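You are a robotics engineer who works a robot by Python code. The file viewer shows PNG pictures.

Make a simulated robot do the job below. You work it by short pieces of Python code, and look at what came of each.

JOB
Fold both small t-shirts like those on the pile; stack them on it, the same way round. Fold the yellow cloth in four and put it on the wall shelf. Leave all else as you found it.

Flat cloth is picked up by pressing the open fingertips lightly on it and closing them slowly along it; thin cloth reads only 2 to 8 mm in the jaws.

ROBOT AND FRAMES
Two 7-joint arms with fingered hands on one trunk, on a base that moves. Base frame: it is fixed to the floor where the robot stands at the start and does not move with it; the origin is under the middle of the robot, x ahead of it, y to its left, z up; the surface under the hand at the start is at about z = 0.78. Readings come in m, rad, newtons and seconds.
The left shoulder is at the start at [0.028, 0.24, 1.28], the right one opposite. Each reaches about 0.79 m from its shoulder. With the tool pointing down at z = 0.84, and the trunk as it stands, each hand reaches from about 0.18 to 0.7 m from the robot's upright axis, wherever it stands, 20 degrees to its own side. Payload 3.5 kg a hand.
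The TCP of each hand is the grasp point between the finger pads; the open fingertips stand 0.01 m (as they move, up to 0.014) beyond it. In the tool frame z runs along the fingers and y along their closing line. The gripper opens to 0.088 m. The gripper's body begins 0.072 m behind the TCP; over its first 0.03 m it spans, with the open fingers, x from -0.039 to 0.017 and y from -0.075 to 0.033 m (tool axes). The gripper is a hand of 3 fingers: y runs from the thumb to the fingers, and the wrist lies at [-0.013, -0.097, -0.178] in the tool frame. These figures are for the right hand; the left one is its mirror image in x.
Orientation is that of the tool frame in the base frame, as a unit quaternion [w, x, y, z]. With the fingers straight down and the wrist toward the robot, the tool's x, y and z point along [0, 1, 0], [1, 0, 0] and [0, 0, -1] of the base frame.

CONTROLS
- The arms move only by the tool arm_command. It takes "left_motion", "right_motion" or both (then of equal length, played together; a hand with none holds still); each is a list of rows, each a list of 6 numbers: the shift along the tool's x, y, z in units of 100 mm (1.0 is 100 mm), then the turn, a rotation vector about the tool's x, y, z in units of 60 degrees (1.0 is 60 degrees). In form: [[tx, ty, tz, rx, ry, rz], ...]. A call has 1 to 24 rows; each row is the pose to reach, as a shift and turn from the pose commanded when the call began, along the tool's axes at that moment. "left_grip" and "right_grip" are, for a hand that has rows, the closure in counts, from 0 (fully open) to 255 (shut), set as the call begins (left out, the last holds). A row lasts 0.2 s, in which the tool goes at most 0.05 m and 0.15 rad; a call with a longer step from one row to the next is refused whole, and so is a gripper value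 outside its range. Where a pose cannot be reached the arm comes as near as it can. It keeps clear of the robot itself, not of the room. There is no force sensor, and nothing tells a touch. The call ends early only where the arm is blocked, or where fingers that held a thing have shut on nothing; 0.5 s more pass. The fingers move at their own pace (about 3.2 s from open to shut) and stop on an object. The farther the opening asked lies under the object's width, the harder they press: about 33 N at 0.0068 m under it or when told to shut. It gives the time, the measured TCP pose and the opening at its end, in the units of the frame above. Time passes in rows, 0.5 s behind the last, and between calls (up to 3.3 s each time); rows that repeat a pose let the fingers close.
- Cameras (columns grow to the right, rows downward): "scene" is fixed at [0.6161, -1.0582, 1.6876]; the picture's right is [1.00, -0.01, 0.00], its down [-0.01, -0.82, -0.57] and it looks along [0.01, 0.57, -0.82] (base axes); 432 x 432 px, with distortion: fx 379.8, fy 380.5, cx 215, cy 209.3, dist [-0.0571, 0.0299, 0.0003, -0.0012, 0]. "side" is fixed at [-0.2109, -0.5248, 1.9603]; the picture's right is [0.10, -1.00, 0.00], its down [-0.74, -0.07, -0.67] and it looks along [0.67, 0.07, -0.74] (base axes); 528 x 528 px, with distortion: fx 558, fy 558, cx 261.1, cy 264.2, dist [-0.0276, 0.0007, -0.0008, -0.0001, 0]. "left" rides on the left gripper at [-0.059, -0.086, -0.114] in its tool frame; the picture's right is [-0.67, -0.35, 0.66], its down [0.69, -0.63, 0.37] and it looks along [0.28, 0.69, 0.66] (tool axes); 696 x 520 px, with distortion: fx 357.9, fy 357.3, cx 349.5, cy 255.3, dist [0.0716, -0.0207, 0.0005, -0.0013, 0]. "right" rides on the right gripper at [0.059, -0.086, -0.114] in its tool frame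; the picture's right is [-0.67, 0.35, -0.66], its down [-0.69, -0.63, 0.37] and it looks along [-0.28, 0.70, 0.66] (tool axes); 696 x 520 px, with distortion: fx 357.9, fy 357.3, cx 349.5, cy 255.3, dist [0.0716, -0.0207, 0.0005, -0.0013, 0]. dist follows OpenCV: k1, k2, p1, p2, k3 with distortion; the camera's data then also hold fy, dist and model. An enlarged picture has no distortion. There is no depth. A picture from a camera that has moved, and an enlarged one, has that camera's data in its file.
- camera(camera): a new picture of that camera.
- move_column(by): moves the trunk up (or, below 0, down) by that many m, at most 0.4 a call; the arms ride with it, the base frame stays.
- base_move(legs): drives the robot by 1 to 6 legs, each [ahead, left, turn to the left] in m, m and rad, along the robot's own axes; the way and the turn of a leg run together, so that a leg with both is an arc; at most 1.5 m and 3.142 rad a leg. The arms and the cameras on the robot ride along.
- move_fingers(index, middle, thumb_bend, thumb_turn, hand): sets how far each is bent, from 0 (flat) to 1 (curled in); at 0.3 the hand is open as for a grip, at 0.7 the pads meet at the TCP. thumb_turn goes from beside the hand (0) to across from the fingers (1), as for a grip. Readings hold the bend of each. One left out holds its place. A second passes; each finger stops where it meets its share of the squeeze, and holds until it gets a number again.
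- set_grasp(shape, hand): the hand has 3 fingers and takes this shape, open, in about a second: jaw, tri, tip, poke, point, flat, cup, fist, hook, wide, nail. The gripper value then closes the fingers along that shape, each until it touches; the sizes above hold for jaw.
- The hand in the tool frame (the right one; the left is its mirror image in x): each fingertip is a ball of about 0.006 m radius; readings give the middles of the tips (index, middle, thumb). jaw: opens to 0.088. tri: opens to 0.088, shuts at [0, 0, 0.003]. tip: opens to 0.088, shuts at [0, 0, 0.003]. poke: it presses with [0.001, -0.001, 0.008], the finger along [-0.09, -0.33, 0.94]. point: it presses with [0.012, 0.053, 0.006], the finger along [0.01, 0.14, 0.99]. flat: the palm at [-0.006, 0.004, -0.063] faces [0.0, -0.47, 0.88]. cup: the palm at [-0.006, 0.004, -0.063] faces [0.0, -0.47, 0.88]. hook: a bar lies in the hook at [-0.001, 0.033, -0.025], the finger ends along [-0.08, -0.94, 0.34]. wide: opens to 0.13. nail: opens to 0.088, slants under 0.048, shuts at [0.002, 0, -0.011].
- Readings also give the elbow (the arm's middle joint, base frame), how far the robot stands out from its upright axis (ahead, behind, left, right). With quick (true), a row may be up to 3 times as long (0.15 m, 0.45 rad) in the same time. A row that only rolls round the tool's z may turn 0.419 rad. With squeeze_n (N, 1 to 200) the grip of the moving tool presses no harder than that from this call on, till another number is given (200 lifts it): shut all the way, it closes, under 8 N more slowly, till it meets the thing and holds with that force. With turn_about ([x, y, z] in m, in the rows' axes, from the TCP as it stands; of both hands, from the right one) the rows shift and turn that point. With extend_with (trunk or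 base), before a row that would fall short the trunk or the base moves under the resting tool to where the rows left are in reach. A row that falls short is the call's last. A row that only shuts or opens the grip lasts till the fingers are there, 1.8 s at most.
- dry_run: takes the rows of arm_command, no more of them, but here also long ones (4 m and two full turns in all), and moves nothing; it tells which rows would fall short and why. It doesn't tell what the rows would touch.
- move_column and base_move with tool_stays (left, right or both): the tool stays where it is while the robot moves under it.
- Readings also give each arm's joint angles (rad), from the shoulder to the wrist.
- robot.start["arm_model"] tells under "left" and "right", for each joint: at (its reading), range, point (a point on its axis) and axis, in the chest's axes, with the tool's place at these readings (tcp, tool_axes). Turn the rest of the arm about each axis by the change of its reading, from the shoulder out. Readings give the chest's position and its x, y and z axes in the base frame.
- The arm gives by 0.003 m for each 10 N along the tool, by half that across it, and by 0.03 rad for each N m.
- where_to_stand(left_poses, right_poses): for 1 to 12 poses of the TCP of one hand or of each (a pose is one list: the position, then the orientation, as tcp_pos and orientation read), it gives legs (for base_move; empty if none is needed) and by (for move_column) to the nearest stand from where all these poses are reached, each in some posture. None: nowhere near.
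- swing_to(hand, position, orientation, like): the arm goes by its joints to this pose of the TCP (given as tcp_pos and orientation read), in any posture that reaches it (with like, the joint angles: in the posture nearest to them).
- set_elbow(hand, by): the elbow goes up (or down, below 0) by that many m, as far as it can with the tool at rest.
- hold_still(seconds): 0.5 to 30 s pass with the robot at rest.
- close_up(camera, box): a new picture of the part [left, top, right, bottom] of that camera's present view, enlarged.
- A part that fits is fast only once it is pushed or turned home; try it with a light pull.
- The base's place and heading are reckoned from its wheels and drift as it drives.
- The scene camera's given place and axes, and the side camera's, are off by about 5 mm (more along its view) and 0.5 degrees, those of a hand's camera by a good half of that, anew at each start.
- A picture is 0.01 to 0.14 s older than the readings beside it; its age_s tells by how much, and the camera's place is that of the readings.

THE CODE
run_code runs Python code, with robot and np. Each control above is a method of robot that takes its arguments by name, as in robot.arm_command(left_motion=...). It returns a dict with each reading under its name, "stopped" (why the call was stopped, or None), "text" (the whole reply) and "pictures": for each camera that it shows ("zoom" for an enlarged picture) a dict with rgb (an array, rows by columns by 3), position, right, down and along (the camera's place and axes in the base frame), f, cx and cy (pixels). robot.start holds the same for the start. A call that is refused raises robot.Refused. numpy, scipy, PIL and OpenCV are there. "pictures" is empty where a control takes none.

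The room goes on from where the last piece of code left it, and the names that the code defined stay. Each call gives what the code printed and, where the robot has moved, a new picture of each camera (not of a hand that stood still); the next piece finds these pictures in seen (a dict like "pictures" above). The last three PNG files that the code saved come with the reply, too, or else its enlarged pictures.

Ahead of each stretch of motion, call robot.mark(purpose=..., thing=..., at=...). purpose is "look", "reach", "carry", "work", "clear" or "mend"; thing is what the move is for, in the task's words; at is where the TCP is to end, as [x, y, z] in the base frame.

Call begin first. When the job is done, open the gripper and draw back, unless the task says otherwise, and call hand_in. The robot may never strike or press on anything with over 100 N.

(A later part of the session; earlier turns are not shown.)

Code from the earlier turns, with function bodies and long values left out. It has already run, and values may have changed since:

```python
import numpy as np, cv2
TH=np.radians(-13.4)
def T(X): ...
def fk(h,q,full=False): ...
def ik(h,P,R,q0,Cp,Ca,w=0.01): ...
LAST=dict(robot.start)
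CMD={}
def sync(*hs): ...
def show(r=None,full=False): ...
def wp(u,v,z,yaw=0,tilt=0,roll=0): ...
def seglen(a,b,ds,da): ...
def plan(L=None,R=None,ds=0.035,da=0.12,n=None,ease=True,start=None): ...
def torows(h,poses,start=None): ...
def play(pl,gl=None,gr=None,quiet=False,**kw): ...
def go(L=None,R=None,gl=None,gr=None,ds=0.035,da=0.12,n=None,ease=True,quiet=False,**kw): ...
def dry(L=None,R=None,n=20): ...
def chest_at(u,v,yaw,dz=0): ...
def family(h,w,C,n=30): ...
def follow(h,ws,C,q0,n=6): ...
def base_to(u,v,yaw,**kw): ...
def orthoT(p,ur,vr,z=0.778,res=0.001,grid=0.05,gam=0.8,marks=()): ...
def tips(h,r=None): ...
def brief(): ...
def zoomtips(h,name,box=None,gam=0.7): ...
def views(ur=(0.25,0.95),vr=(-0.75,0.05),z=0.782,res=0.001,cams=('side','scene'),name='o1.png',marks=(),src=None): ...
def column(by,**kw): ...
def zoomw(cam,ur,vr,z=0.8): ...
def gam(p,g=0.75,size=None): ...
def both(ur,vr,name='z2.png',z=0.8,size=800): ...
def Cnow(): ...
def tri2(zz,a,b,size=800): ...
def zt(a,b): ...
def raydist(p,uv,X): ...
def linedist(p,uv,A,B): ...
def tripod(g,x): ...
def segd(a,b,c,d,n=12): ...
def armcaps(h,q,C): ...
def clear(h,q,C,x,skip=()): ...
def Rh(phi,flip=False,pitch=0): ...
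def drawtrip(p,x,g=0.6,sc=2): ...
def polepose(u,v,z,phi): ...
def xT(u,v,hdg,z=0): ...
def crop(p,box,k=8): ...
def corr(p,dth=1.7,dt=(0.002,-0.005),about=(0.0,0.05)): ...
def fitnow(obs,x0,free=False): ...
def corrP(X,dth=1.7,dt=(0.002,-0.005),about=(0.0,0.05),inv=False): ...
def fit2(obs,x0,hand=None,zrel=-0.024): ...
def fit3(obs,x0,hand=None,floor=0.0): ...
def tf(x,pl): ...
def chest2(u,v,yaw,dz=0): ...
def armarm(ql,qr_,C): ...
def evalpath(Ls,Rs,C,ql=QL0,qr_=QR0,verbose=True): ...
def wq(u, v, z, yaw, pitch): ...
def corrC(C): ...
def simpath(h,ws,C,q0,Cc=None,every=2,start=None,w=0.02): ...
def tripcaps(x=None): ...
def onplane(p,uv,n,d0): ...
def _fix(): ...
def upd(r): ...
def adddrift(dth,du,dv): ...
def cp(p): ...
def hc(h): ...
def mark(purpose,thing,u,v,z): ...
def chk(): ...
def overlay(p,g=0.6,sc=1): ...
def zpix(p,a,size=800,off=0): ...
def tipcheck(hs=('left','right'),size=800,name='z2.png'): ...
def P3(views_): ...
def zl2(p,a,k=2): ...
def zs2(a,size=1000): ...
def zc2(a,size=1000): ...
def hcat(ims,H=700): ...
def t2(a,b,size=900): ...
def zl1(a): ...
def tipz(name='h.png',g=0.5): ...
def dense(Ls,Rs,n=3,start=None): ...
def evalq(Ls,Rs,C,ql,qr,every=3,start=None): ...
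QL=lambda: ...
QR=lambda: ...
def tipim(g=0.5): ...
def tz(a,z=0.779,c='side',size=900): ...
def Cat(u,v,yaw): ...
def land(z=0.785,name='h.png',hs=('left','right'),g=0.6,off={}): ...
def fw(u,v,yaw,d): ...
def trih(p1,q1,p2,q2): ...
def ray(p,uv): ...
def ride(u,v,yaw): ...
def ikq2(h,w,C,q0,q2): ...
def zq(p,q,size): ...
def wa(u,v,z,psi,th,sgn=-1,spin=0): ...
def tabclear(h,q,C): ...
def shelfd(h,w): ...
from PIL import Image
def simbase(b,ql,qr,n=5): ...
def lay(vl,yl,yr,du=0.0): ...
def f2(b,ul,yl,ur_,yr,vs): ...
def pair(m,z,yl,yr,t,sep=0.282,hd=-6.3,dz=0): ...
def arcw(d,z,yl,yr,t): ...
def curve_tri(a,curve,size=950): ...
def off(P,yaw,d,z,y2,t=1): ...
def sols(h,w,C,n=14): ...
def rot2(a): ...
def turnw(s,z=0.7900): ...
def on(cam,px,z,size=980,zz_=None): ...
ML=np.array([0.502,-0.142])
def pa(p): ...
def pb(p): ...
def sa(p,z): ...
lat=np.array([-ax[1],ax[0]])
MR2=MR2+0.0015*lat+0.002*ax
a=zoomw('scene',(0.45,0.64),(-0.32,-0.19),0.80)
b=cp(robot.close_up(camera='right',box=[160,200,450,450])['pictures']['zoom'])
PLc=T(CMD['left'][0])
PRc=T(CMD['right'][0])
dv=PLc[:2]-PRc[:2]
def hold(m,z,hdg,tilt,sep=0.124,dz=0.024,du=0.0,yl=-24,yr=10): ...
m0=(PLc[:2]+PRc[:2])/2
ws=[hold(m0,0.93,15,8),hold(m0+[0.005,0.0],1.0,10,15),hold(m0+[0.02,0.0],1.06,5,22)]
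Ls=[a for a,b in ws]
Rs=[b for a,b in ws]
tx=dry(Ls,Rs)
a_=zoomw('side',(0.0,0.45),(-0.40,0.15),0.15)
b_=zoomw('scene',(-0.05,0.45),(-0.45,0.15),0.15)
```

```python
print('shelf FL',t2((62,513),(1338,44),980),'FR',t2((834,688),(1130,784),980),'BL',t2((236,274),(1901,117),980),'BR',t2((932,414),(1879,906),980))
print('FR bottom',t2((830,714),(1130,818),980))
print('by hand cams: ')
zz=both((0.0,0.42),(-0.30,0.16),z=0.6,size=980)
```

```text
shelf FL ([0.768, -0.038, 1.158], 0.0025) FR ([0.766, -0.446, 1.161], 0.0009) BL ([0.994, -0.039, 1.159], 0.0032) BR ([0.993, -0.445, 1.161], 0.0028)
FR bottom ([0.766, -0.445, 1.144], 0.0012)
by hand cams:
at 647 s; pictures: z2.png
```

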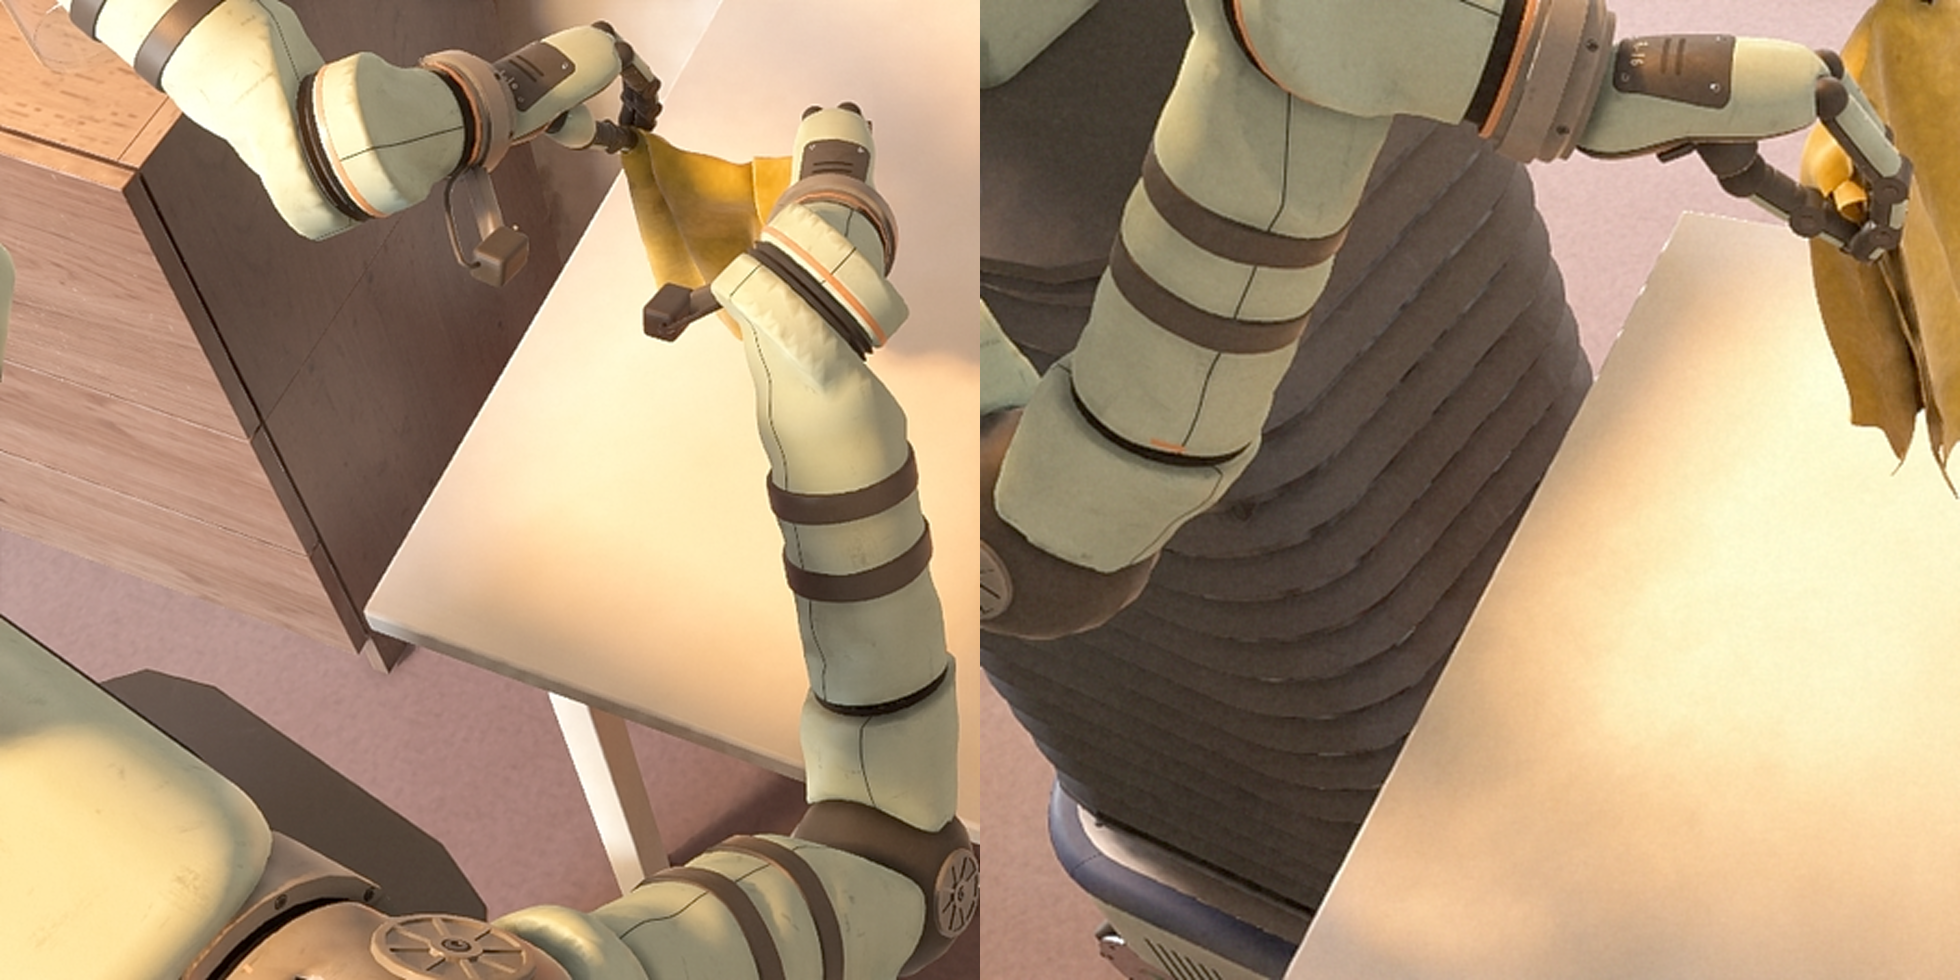

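```python
x,y,h=LAST['robot x, y, heading']; bu=T(np.array([x,y,0]))[:2]; by=np.degrees(h-TH); print(bu,by)
for z in (0.72,0.78,0.84):
    pts=[on('side',p,z)[:2] for p in [(150,670),(215,688),(440,843),(487,905)]]
    print(z,[ (rot2(-by)@(p-bu)).round(3).tolist() for p in pts])
print('tri',t2((215,688),(1533,172),980), t2((150,670),(1515,152),980))
print('leg foot', on('side',(625,890),0.007), on('side',(668,868),0.007),'leg top',on('side',(548,692),0.5))
print('base pts',[ (rot2(-by)@(on('scene',p,0.22)[:2]-bu)).round(3).tolist() for p in [(1052,800),(1075,875),(1150,920),(1280,970)]])
def reach(b,dz,vm,tl,us=(0.88,0.90,0.92,0.94,0.96)):
    C=chest2(*b,dz); out=[]
    for u in us:
        wl,wr=hold((u,vm),1.175,0,tl,sep=0.132,dz=0,du=0,yl=-20,yr=14)
        q1,e1_,p1=ik('left',*wl,np.array([1.7,0.6,-1.4,1.0,0.6,-0.9,1.8]),*C); q2,e2_,p2=ik('right',*wr,np.array([1.3,0.5,-0.3,1.0,1.0,-0.9,0.3]),*C)
        out.append('%.3f/%.3f'%(e1_,e2_))
    return out
for b in [(0.10,-0.15,-12),(0.10,-0.15,-4),(0.10,-0.15,0)]:
    for vm in (-0.17,-0.22):
        for tl in (35,55):
            print(b,vm,tl,reach(b,0.014,vm,tl))
```

```text
[ 0.02415179 -0.06242332] -11.841467016991704
0.72 [[0.207, 0.226], [0.219, 0.182], [0.218, -0.002], [0.205, -0.049]]
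0.78 [[0.197, 0.191], [0.208, 0.149], [0.208, -0.026], [0.195, -0.071]]
0.84 [[0.187, 0.155], [0.198, 0.116], [0.197, -0.051], [0.185, -0.094]]
tri ([0.247, 0.017, 0.783], 0.0212) ([0.235, 0.041, 0.79], 0.0351)
leg foot [ 0.4387 -0.0342  0.    ] [ 0.4697 -0.0634  0.    ] leg top [ 0.4169 -0.0512  0.493 ]
base pts [[-0.211, -0.142], [-0.154, -0.185], [-0.082, -0.192], [0.026, -0.187]]
(0.1, -0.15, -12) -0.17 35 ['0.000/0.009', '0.000/0.027', '0.000/0.044', '0.000/0.062', '0.000/0.080']
(0.1, -0.15, -12) -0.17 55 ['0.000/0.000', '0.000/0.005', '0.000/0.024', '0.000/0.043', '0.000/0.063']
(0.1, -0.15, -12) -0.22 35 ['0.000/0.004', '0.000/0.021', '0.000/0.039', '0.000/0.057', '0.009/0.075']
(0.1, -0.15, -12) -0.22 55 ['0.000/0.000', '0.000/0.000', '0.000/0.018', '0.000/0.038', '0.000/0.057']
(0.1, -0.15, -4) -0.17 35 ['0.000/0.000', '0.000/0.000', '0.000/0.015', '0.012/0.032', '0.029/0.050']
(0.1, -0.15, -4) -0.17 55 ['0.000/0.000', '0.000/0.000', '0.000/0.000', '0.000/0.011', '0.007/0.030']
(0.1, -0.15, -4) -0.22 35 ['0.000/0.000', '0.000/0.000', '0.005/0.010', '0.021/0.027', '0.038/0.045']
(0.1, -0.15, -4) -0.22 55 ['0.000/0.000', '0.000/0.000', '0.000/0.000', '0.000/0.005', '0.018/0.025']
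(0.1, -0.15, 0) -0.17 35 ['0.000/0.000', '0.000/0.000', '0.009/0.001', '0.026/0.018', '0.044/0.035']
(0.1, -0.15, 0) -0.17 55 ['0.000/0.000', '0.000/0.000', '0.000/0.000', '0.004/0.000', '0.023/0.014']
(0.1, -0.15, 0) -0.22 35 ['0.000/0.000', '0.003/0.000', '0.020/0.000', '0.037/0.013', '0.054/0.030']
(0.1, -0.15, 0) -0.22 55 ['0.000/0.000', '0.000/0.000', '0.000/0.000', '0.016/0.000', '0.035/0.009']
at 647 s; pictures: none, as the robot has not moved
```

```python
b1=(0.105,-0.15,-5.0)
C=Cat(*b1); st=ride(*b1); print({k:T(v[0]).round(3) for k,v in st.items()})
ql=np.array(LAST['left_joint angles']); qr=np.array(LAST['right_joint angles'])
print(clear('right',qr,C,None),tabclear('right',qr,C),T(fk('right',qr,True)[2][3]@C[1].T+C[0]).round(2))
VM=-0.205
def shelfpath(uend=0.92):
    return [hold((0.66,VM),1.16,5,28,0.129,yl=-23,yr=12),hold((0.705,VM),1.24,0,32,0.132,yl=-22,yr=14),
      hold((0.79,VM),1.228,0,33,0.133,dz=0.019,du=0.012,yl=-21,yr=14),hold((0.865,VM),1.20,0,33,0.133,dz=0.008,du=0.021,yl=-20,yr=14),hold((uend,VM),1.182,0,34,0.133,dz=0.002,du=0.024,yl=-20,yr=14)]
ws=shelfpath(0.925)
evalq([a for a,b in ws],[b for a,b in ws],C,ql,qr,start=st,every=2)
def shelfclear(h,q,C):
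    best=(9,'')
    for k,(a,b,r) in armcaps(h,q,C).items():
        if k=='fing': continue
        for s in np.linspace(0,1,12):
            u,v,z=T(a*(1-s)+b*s); d=np.linalg.norm([max(0.766-u,0),max(v+0.039,-0.445-v,0),max(z-1.16,1.14-z,0)])-r
            if d<best[0]: best=(round(d,3),k)
    return best
q1,q2=ql,qr
for wl,wr in ws:
    q1,e,_=ik('left',*wl,q1,*C,w=0.02); q2,e_,_=ik('right',*wr,q2,*C,w=0.02); print(shelfclear('left',q1,C),shelfclear('right',q2,C),shelfd('left',wl),shelfd('right',wr))
```

```text
{'left': array([ 0.621, -0.166,  1.06 ]), 'right': array([ 0.646, -0.288,  1.036])}
(np.float64(0.18), 'upper5') 0.07944061991196094 [ 0.36 -0.46  0.95]
 L [ 0.64 -0.15  1.11] e0.000 [ 2.1  1.  -1.7  2.1  1.2 -1.4  2.1] el [0.45 0.18 1.32] tab 0.23 | R [ 0.66 -0.28  1.09] e0.000 [ 0.9  0.3 -0.1  2.   1.  -1.9  0.9] el [ 0.38 -0.45  0.97] trip 0.18 tab 0.10 | aa 0.042 cam/cam
 L [ 0.66 -0.14  1.17] e0.000 [ 2.1  1.1 -1.6  2.1  1.2 -1.2  1.9] el [0.43 0.2  1.33] tab 0.23 | R [ 0.67 -0.27  1.14] e0.000 [ 1.1  0.3 -0.1  2.   1.  -2.   0.9] el [ 0.41 -0.44  1.  ] trip 0.18 tab 0.13 | aa 0.048 cam/cam
 L [ 0.69 -0.14  1.21] e0.000 [ 2.2  1.1 -1.6  1.9  1.2 -1.1  1.7] el [0.43 0.2  1.33] tab 0.22 | R [ 0.69 -0.27  1.19] e0.000 [ 1.2  0.3 -0.1  1.9  1.  -2.   0.9] el [ 0.43 -0.43  1.04] trip 0.18 tab 0.16 | aa 0.053 cam/cam
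 L [ 0.73 -0.14  1.24] e0.000 [ 2.1  1.  -1.6  1.7  1.2 -1.   1.5] el [0.44 0.19 1.33] tab 0.20 | R [ 0.73 -0.27  1.21] e0.000 [ 1.3  0.3 -0.1  1.7  0.9 -1.8  0.9] el [ 0.44 -0.43  1.07] trip 0.18 tab 0.18 | aa 0.054 fing/fing
 L [ 0.79 -0.14  1.23] e0.000 [ 2.1  0.9 -1.6  1.5  1.2 -0.8  1.4] el [0.46 0.17 1.31] tab 0.15 | R [ 0.78 -0.27  1.21] e0.000 [ 1.3  0.3 -0.1  1.5  0.8 -1.6  0.7] el [ 0.45 -0.43  1.09] trip 0.19 tab 0.14 | aa 0.053 cam/cam
 L [ 0.84 -0.14  1.21] e0.000 [ 2.   0.8 -1.6  1.2  1.3 -0.7  1.2] el [0.47 0.14 1.29] tab 0.09 | R [ 0.82 -0.27  1.2 ] e0.000 [ 1.4  0.3 -0.2  1.2  0.8 -1.4  0.6] el [ 0.45 -0.42  1.11] trip 0.19 tab 0.10 | aa 0.051 cam/cam
 L [ 0.9  -0.14  1.19] e0.000 [ 1.9  0.6 -1.6  0.8  1.4 -0.6  0.8] el [0.49 0.09 1.26] tab 0.05 | R [ 0.87 -0.27  1.19] e0.000 [ 1.5  0.3 -0.2  0.9  0.8 -1.1  0.4] el [ 0.46 -0.4   1.14] trip 0.19 tab 0.06 | aa 0.051 cam/cam
(np.float64(0.126), 'palm') (np.float64(0.106), 'palm') 0.099 0.083
(np.float64(0.143), 'palm') (np.float64(0.125), 'palm') 0.091 0.072
(np.float64(0.1), 'palm') (np.float64(0.084), 'palm') 0.06 0.041
(np.float64(0.07), 'palm') (np.float64(0.062), 'palm') 0.032 0.024
(np.float64(0.043), 'cam') (np.float64(0.042), 'cam') 0.014 0.012
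at 647 s; pictures: none, as the robot has not moved
```

```python
mark('carry','yellow cloth',0.92,-0.14,1.18)
r=base_to(*b1); chk()
if not r['stopped']:
    ws=shelfpath(0.925)[:2]
    Ls=[a for a,b in ws];Rs=[b for a,b in ws]
    tx=dry(Ls,Rs); print(tx[:60])
    if tx.startswith('every'):
        r=go(Ls,Rs,ds=0.035); chk()
        print(LAST['left_fingertips'],LAST['right_fingertips']); print(tips('left').round(4),tips('right').round(4))
        zz=both((0.62,0.86),(-0.33,-0.08),z=1.18,size=980)
```

```text
t 648.8 stopped: None
  left uvz [ 0.6238 -0.1683  1.0586] ypr [-12.2  22.    0.3] w 0.0 cmd-meas [0. 0. 0.] elbow [0.46 0.14 1.3 ] q [2.05, 0.86, -1.72, 2.14, 1.17, -1.51, 2.33]
  right uvz [ 0.6491 -0.2882  1.035 ] ypr [22.1 21.9 -0.2] w 0.005 cmd-meas [0. 0. 0.] elbow [ 0.36 -0.46  0.95] q [0.8, 0.3, -0.17, 2.05, 1.02, -1.85, 0.78]
  base [ 0.107 -0.155] -4.8 chest [ 0.123 -0.155  1.158] out [0.58, 0.26, 0.39, 0.35] trunk [-0.234, 0.22]
trip R (np.float64(0.181), 'upper5') L (np.float64(0.582), 'upper5') tab 0.235 0.077 aa (np.float64(0.034817310006357), 'cam/cam')
every row is in reach
left fingertips at the last pose, as n
t 652.0 stopped: None
  left uvz [ 0.7022 -0.1369  1.2417] ypr [-21.6  32.1  -0.2] w 0.0 cmd-meas [ 0.0028 -0.0021 -0.0017] elbow [0.42 0.2  1.34] q [2.17, 1.1, -1.57, 1.84, 1.27, -1.04, 1.59]
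  right uvz [ 0.7022 -0.2698  1.2171] ypr [13.9 32.4 -0. ] w 0.005 cmd-meas [ 0.0028 -0.0012 -0.0011] elbow [ 0.44 -0.43  1.06] q [1.27, 0.28, -0.1, 1.81, 0.97, -1.97, 0.96]
  base [ 0.107 -0.155] -4.8 chest [ 0.121 -0.153  1.158] out [0.63, 0.26, 0.45, 0.31] trunk [-0.234, 0.22]
trip R (np.float64(0.186), 'upper5') L (np.float64(0.582), 'upper5') tab 0.225 0.178 aa (np.float64(0.05507452248054696), 'fing/fing')
[[-0.0061, 0.0057, 0.0032], [0.0069, 0.0036, 0.0051], [-0.0025, -0.0066, 0.0031]] [[0.0048, 0.0083, 0.0025], [-0.0088, 0.0045, 0.0008], [0.0007, -0.0039, 0.0006]]
[[ 0.706  -0.145   1.242 ]
 [ 0.7101 -0.1327  1.2393]
 [ 0.6976 -0.1378  1.2356]] [[ 0.7092 -0.2631  1.2194]
 [ 0.7084 -0.2773  1.2188]
 [ 0.6992 -0.2698  1.2145]]
at 652 s; pictures: scene, right, left, side, z2.png
```

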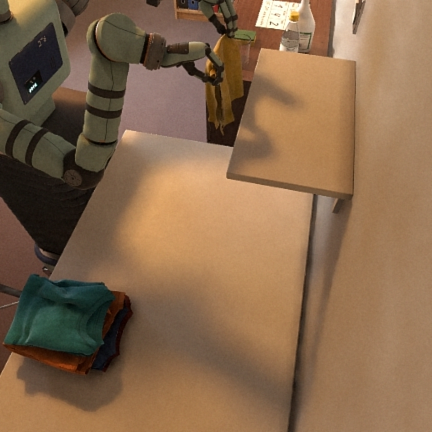

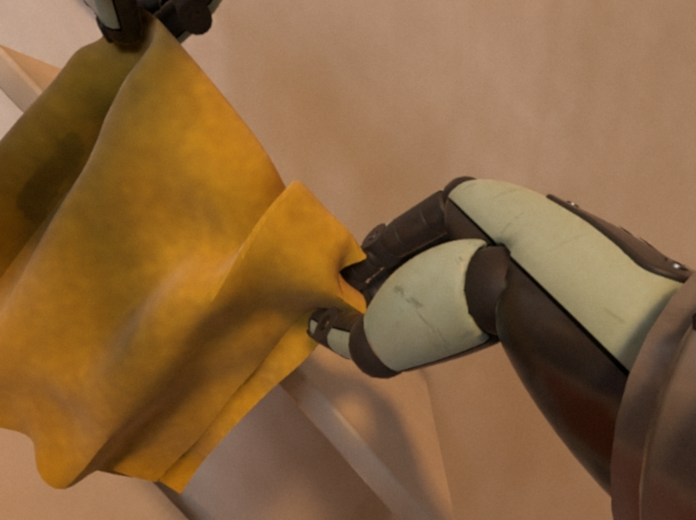

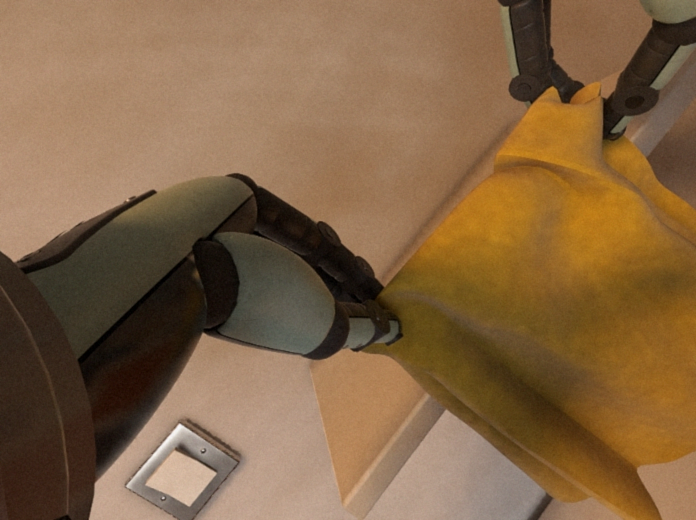

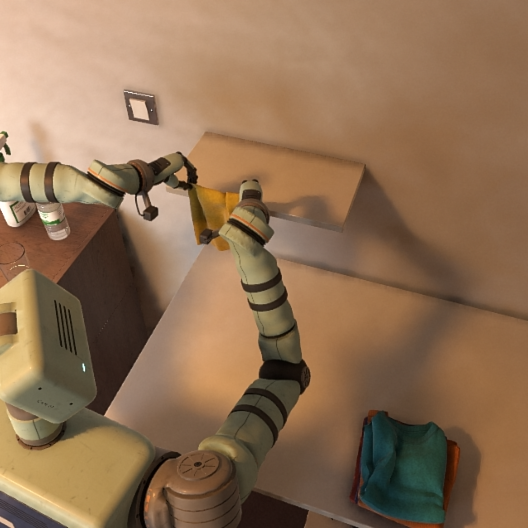

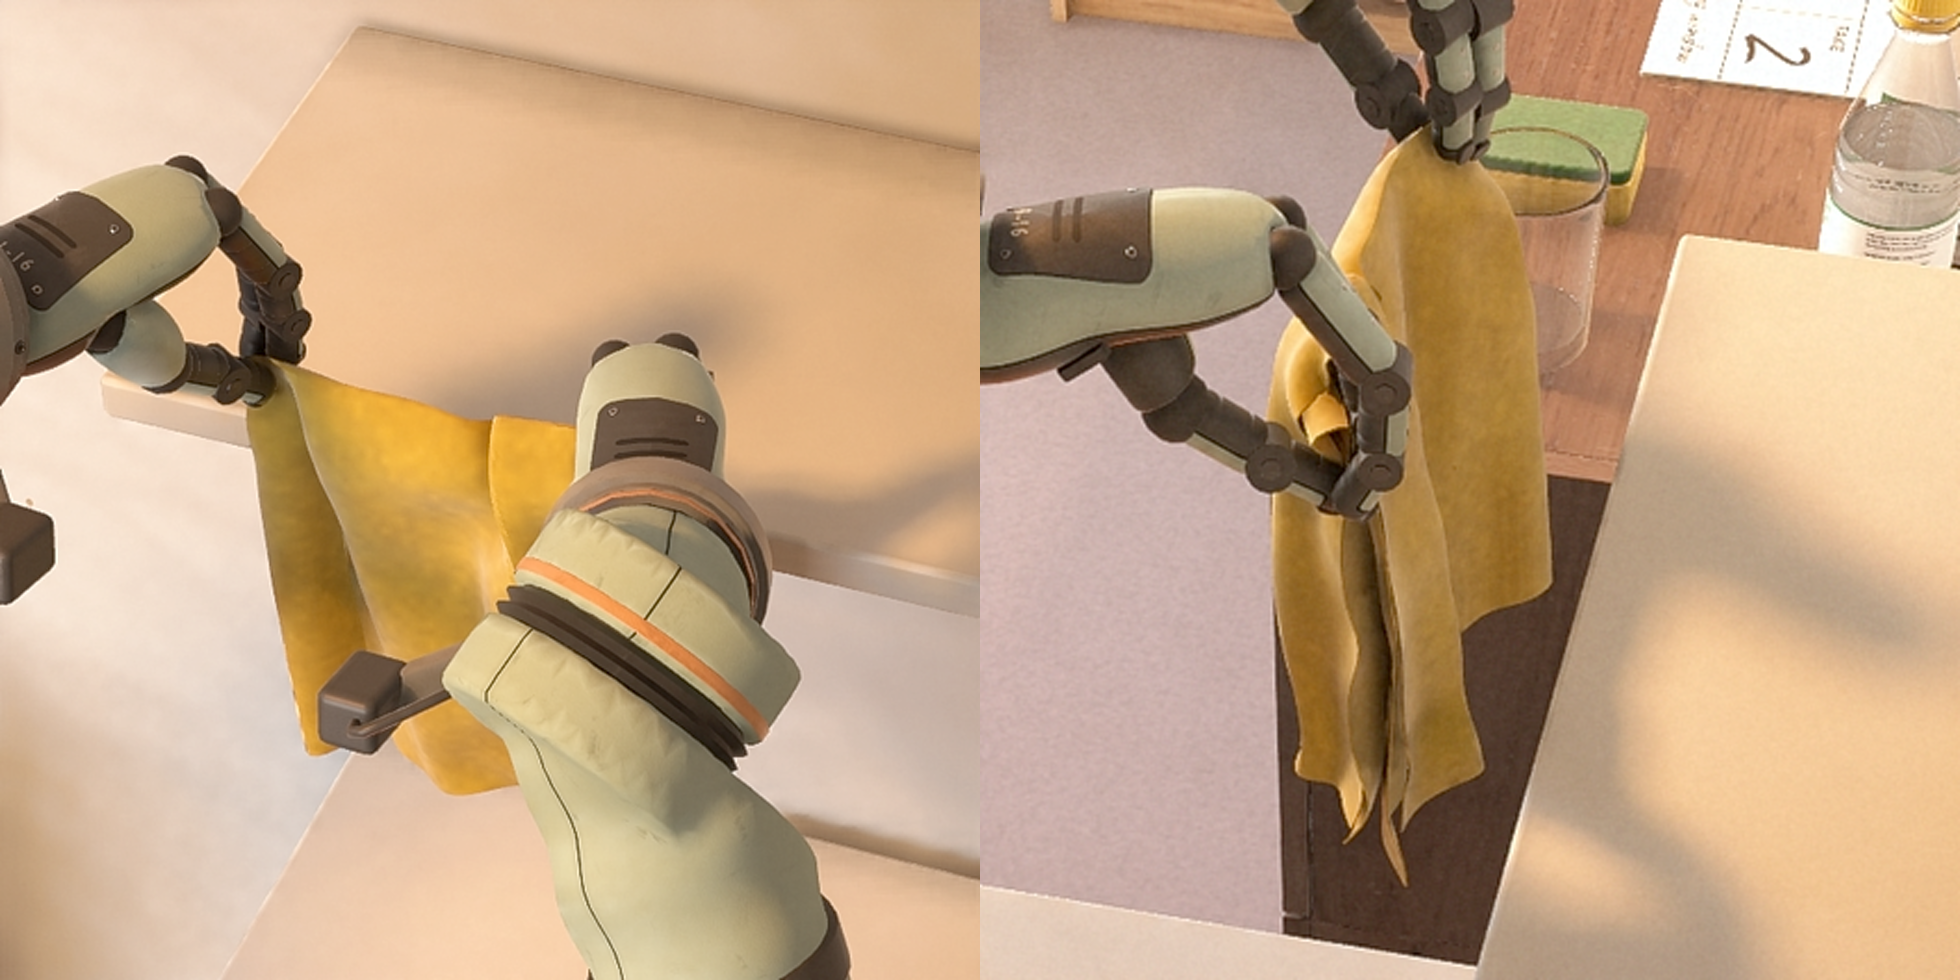

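```python
sync()
print('L index tip (fixed)',t2((285,352),(1457,143),980), 'robot',tips('left')[0].round(3))
pl_=hc('left'); pr_=hc('right')
def onu(p,px,u):
    o,d=ray(p,np.array(px,float)); A=T(o); B=T(o+d); s=(u-A[0])/(B[0]-A[0]); return (A+(B-A)*s).round(4)
print('FL top corner by left cam',[onu(pl_,(343,503),u) for u in (0.761,0.766,0.771)], 'BL',onu(pl_,(311,361),0.994))
print('front edge by right cam',[onu(pr_,px,0.766) for px in ((303,372),(424,519))],'back edge',[onu(pr_,px,0.994) for px in ((428,385),(452,515))])
bL=cp(robot.close_up(camera='left',box=[270,340,470,519])['pictures']['zoom']); bR=cp(robot.close_up(camera='right',box=[270,340,470,519])['pictures']['zoom'])
print(bL['rgb'].shape)
Image.fromarray(np.hstack([gam(bL,0.6),gam(bR,0.6)])).save('h.png')
for ue in (0.92,0.93,0.94):
    ws=shelfpath(ue)[2:]
    print(ue,dry([a for a,b in ws],[b for a,b in ws],n=12)[:230].replace('\n',' | '))
```

```text
L index tip (fixed) ([0.709, -0.141, 1.244], 0.0018) robot [ 0.706 -0.145  1.242]
FL top corner by left cam [array([ 0.761 , -0.0461,  1.1586]), array([ 0.766 , -0.0437,  1.1553]), array([ 0.771 , -0.0414,  1.1521])] BL [ 0.994  -0.049   1.1577]
front edge by right cam [array([ 0.766 , -0.2927,  1.157 ]), array([ 0.766 , -0.4133,  1.1517])] back edge [array([ 0.994 , -0.4589,  1.1492]), array([ 0.994 , -0.6147,  1.0566])]
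(517, 696, 3)
0.92 every row is in reach | left fingertips at the last pose, as now bent (base frame): [[0.861, -0.367, 1.183], [0.867, -0.356, 1.18], [0.855, -0.357, 1.175]] | right fingertips at the last pose, as now bent (base frame): [[0.811, -0.474
0.93 every row is in reach | left fingertips at the last pose, as now bent (base frame): [[0.871, -0.369, 1.183], [0.876, -0.358, 1.18], [0.864, -0.36, 1.175]] | right fingertips at the last pose, as now bent (base frame): [[0.821, -0.476,
0.94 left hand would fall short: row 12 (row 12: the arm is stretched; short by 0.012 m and 0.0 rad; the last pose is in reach with the trunk moved by -0.1 m; with extend_with the robot looks for a place from which the rows are in reac
at 652 s; pictures: scene, side, h.png
```

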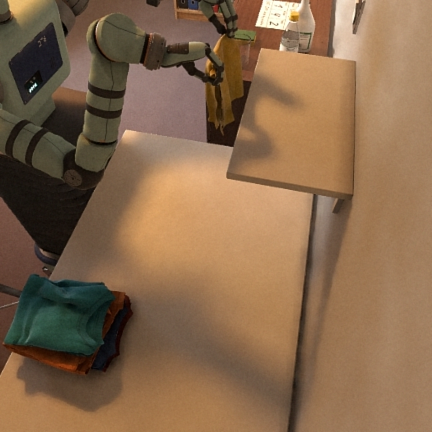

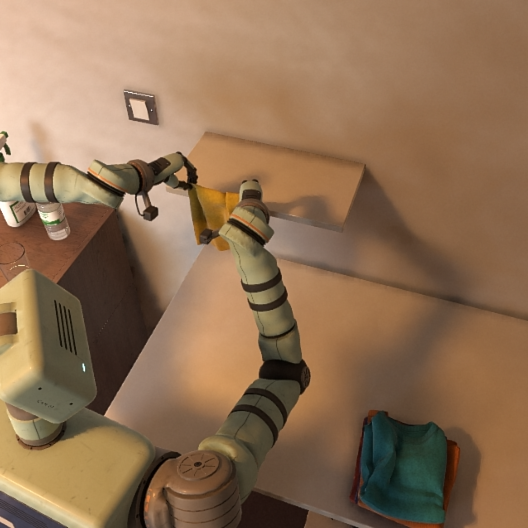

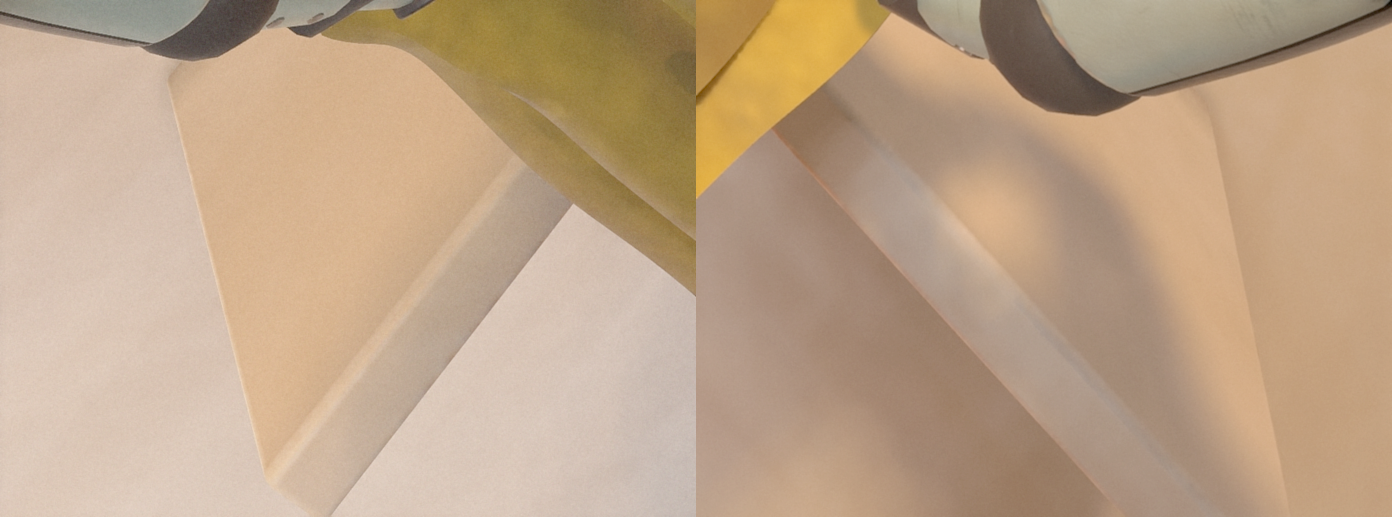

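```python
ws=[hold((0.76,VM),1.222,0,32,0.134,dz=0.021,du=0.008,yl=-21,yr=14),hold((0.815,VM),1.205,0,32,0.135,dz=0.012,du=0.018,yl=-21,yr=14),
    hold((0.875,VM),1.19,0,32,0.135,dz=0.005,du=0.023,yl=-20,yr=14),hold((0.925,VM),1.18,0,33,0.135,dz=0.001,du=0.024,yl=-20,yr=14)]
Ls=[a for a,b in ws];Rs=[b for a,b in ws]
tx=dry(Ls,Rs,n=12); print(tx[:200])
if tx.startswith('every'):
    r=go(Ls,Rs,ds=0.024); chk()
    print(LAST['left_fingertips'],LAST['right_fingertips']); print(tips('left').round(4),tips('right').round(4))
    zz=both((0.73,0.99),(-0.33,-0.08),z=1.165,size=980)
```

```text
every row is in reach
left fingertips at the last pose, as now bent (base frame): [[0.866, -0.367, 1.181], [0.872, -0.356, 1.178], [0.86, -0.358, 1.173]]
right fingertips at the last pose, as now bent
t 655.7 stopped: None
  left uvz [ 0.9274 -0.1395  1.1808] ypr [-20.3  33.3  -0. ] w 0.0 cmd-meas [-0.0024  0.002  -0.0008] elbow [0.49 0.03 1.23] q [1.87, 0.44, -1.38, 0.4, 1.69, -0.58, 0.35]
  right uvz [ 0.9011 -0.2717  1.1794] ypr [13.9 32.7  0.1] w 0.005 cmd-meas [-0.0001 -0.0008 -0.0004] elbow [ 0.46 -0.38  1.18] q [1.68, 0.26, -0.2, 0.53, 0.77, -0.9, 0.26]
  base [ 0.107 -0.155] -4.8 chest [ 0.122 -0.153  1.158] out [0.84, 0.26, 0.3, 0.3] trunk [-0.234, 0.22]
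trip R (np.float64(0.188), 'upper5') L (np.float64(0.585), 'upper5') tab 0.045 0.047 aa (np.float64(0.05244855834713976), 'cam/cam')
[[-0.0061, 0.0057, 0.0032], [0.0069, 0.0036, 0.0051], [-0.0025, -0.0066, 0.0031]] [[0.0048, 0.0083, 0.0025], [-0.0088, 0.0045, 0.0008], [0.0007, -0.0039, 0.0006]]
[[ 0.9314 -0.1475  1.1813]
 [ 0.9352 -0.1351  1.1785]
 [ 0.923  -0.1405  1.1746]] [[ 0.9081 -0.265   1.1818]
 [ 0.9074 -0.2792  1.1811]
 [ 0.8981 -0.2717  1.1768]]
at 656 s; pictures: scene, right, left, side, z2.png
```

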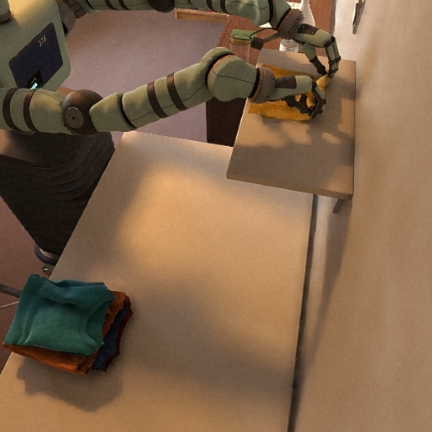

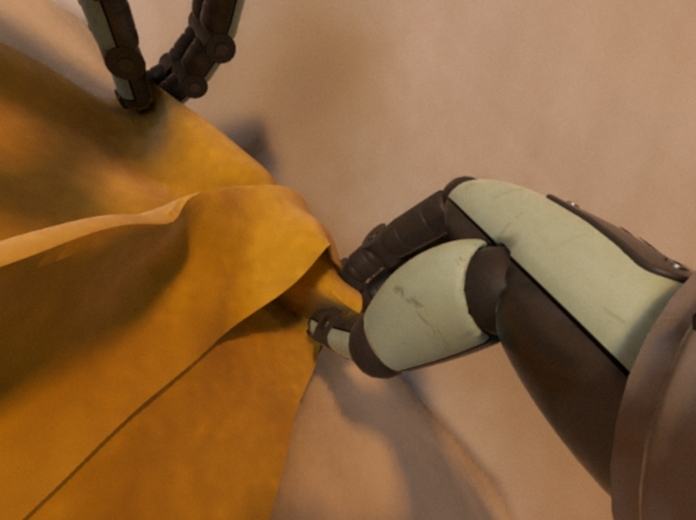

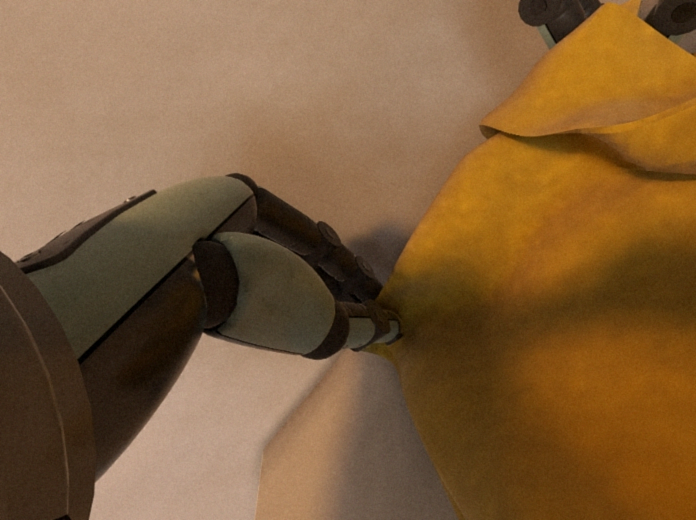

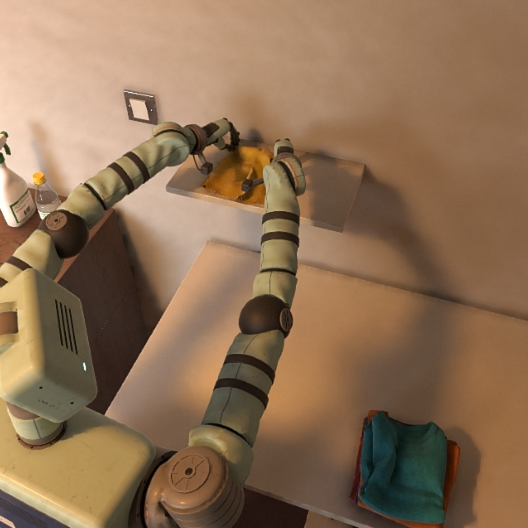

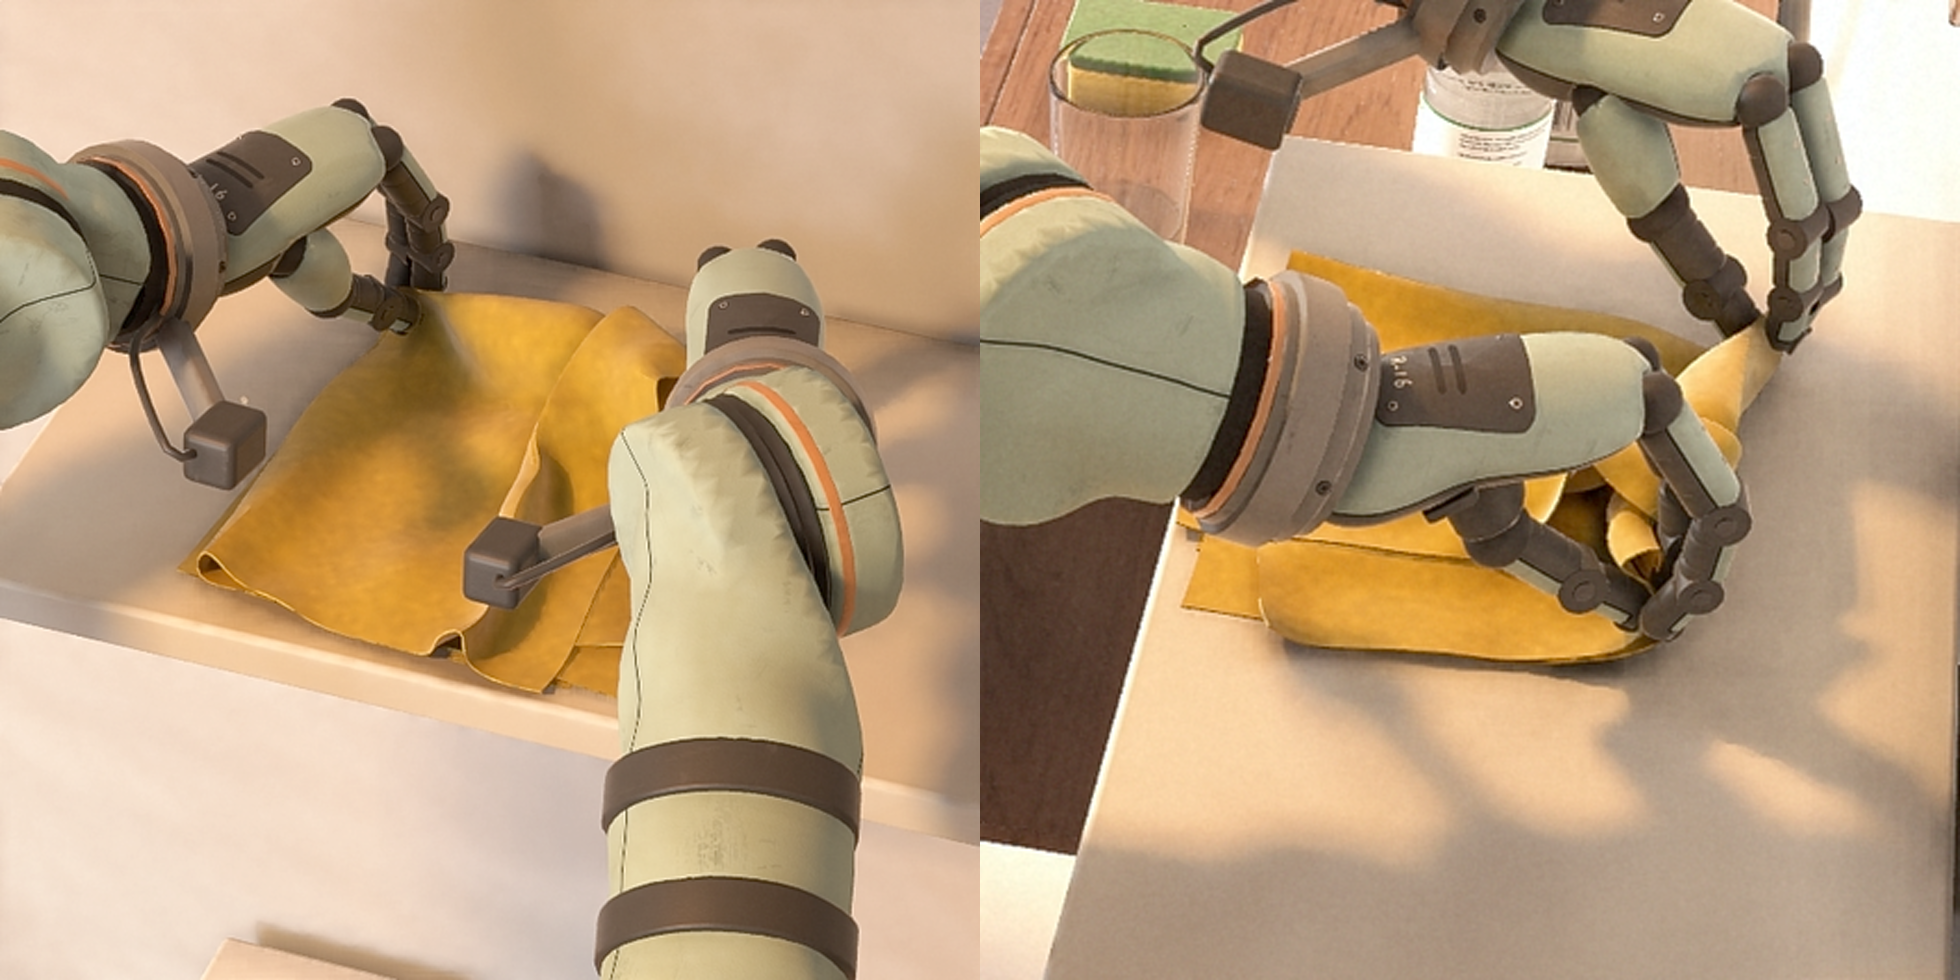

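```python
mark('clear','yellow cloth',0.90,-0.14,1.24)
sync()
wl=wp(0.925,-0.139,1.186,-20,32); wr=wp(0.911,-0.271,1.184,14,33)
tx=dry([wl],[wr],n=6); print(tx[:100])
if tx.startswith('every'):
    r=go([wl],[wr],gl=168,gr=165,n=6,ease=False)
    print(tips('left').round(4),tips('right').round(4))
    zz=both((0.73,0.99),(-0.33,-0.08),z=1.165,size=980)
```

```text
every row is in reach
left fingertips at the last pose, as now bent (base frame): [[0.864, -0.366, 1
t 657.4 stopped: None
  left uvz [ 0.9262 -0.1391  1.1855] ypr [-20.   31.8   0.3] w 0.031 cmd-meas [-0.0012  0.0001  0.0005] elbow [0.49 0.01 1.24] q [1.89, 0.38, -1.33, 0.28, 1.75, -0.64, 0.25]
  right uvz [ 0.9103 -0.2708  1.1834] ypr [14.4 33.1 -0.4] w 0.0306 cmd-meas [ 0.0007 -0.0002  0.0006] elbow [ 0.45 -0.36  1.23] q [1.83, 0.22, -0.16, 0.21, 0.8, -0.73, 0.05]
  base [ 0.107 -0.155] -4.8 chest [ 0.122 -0.154  1.159] out [0.85, 0.26, 0.3, 0.31] trunk [-0.234, 0.22]
[[ 0.9427 -0.1502  1.1934]
 [ 0.9469 -0.138   1.1943]
 [ 0.9092 -0.1327  1.1725]] [[ 0.9288 -0.2602  1.1926]
 [ 0.932  -0.2747  1.1918]
 [ 0.8935 -0.2752  1.17  ]]
at 657 s; pictures: scene, right, left, side, z2.png
```

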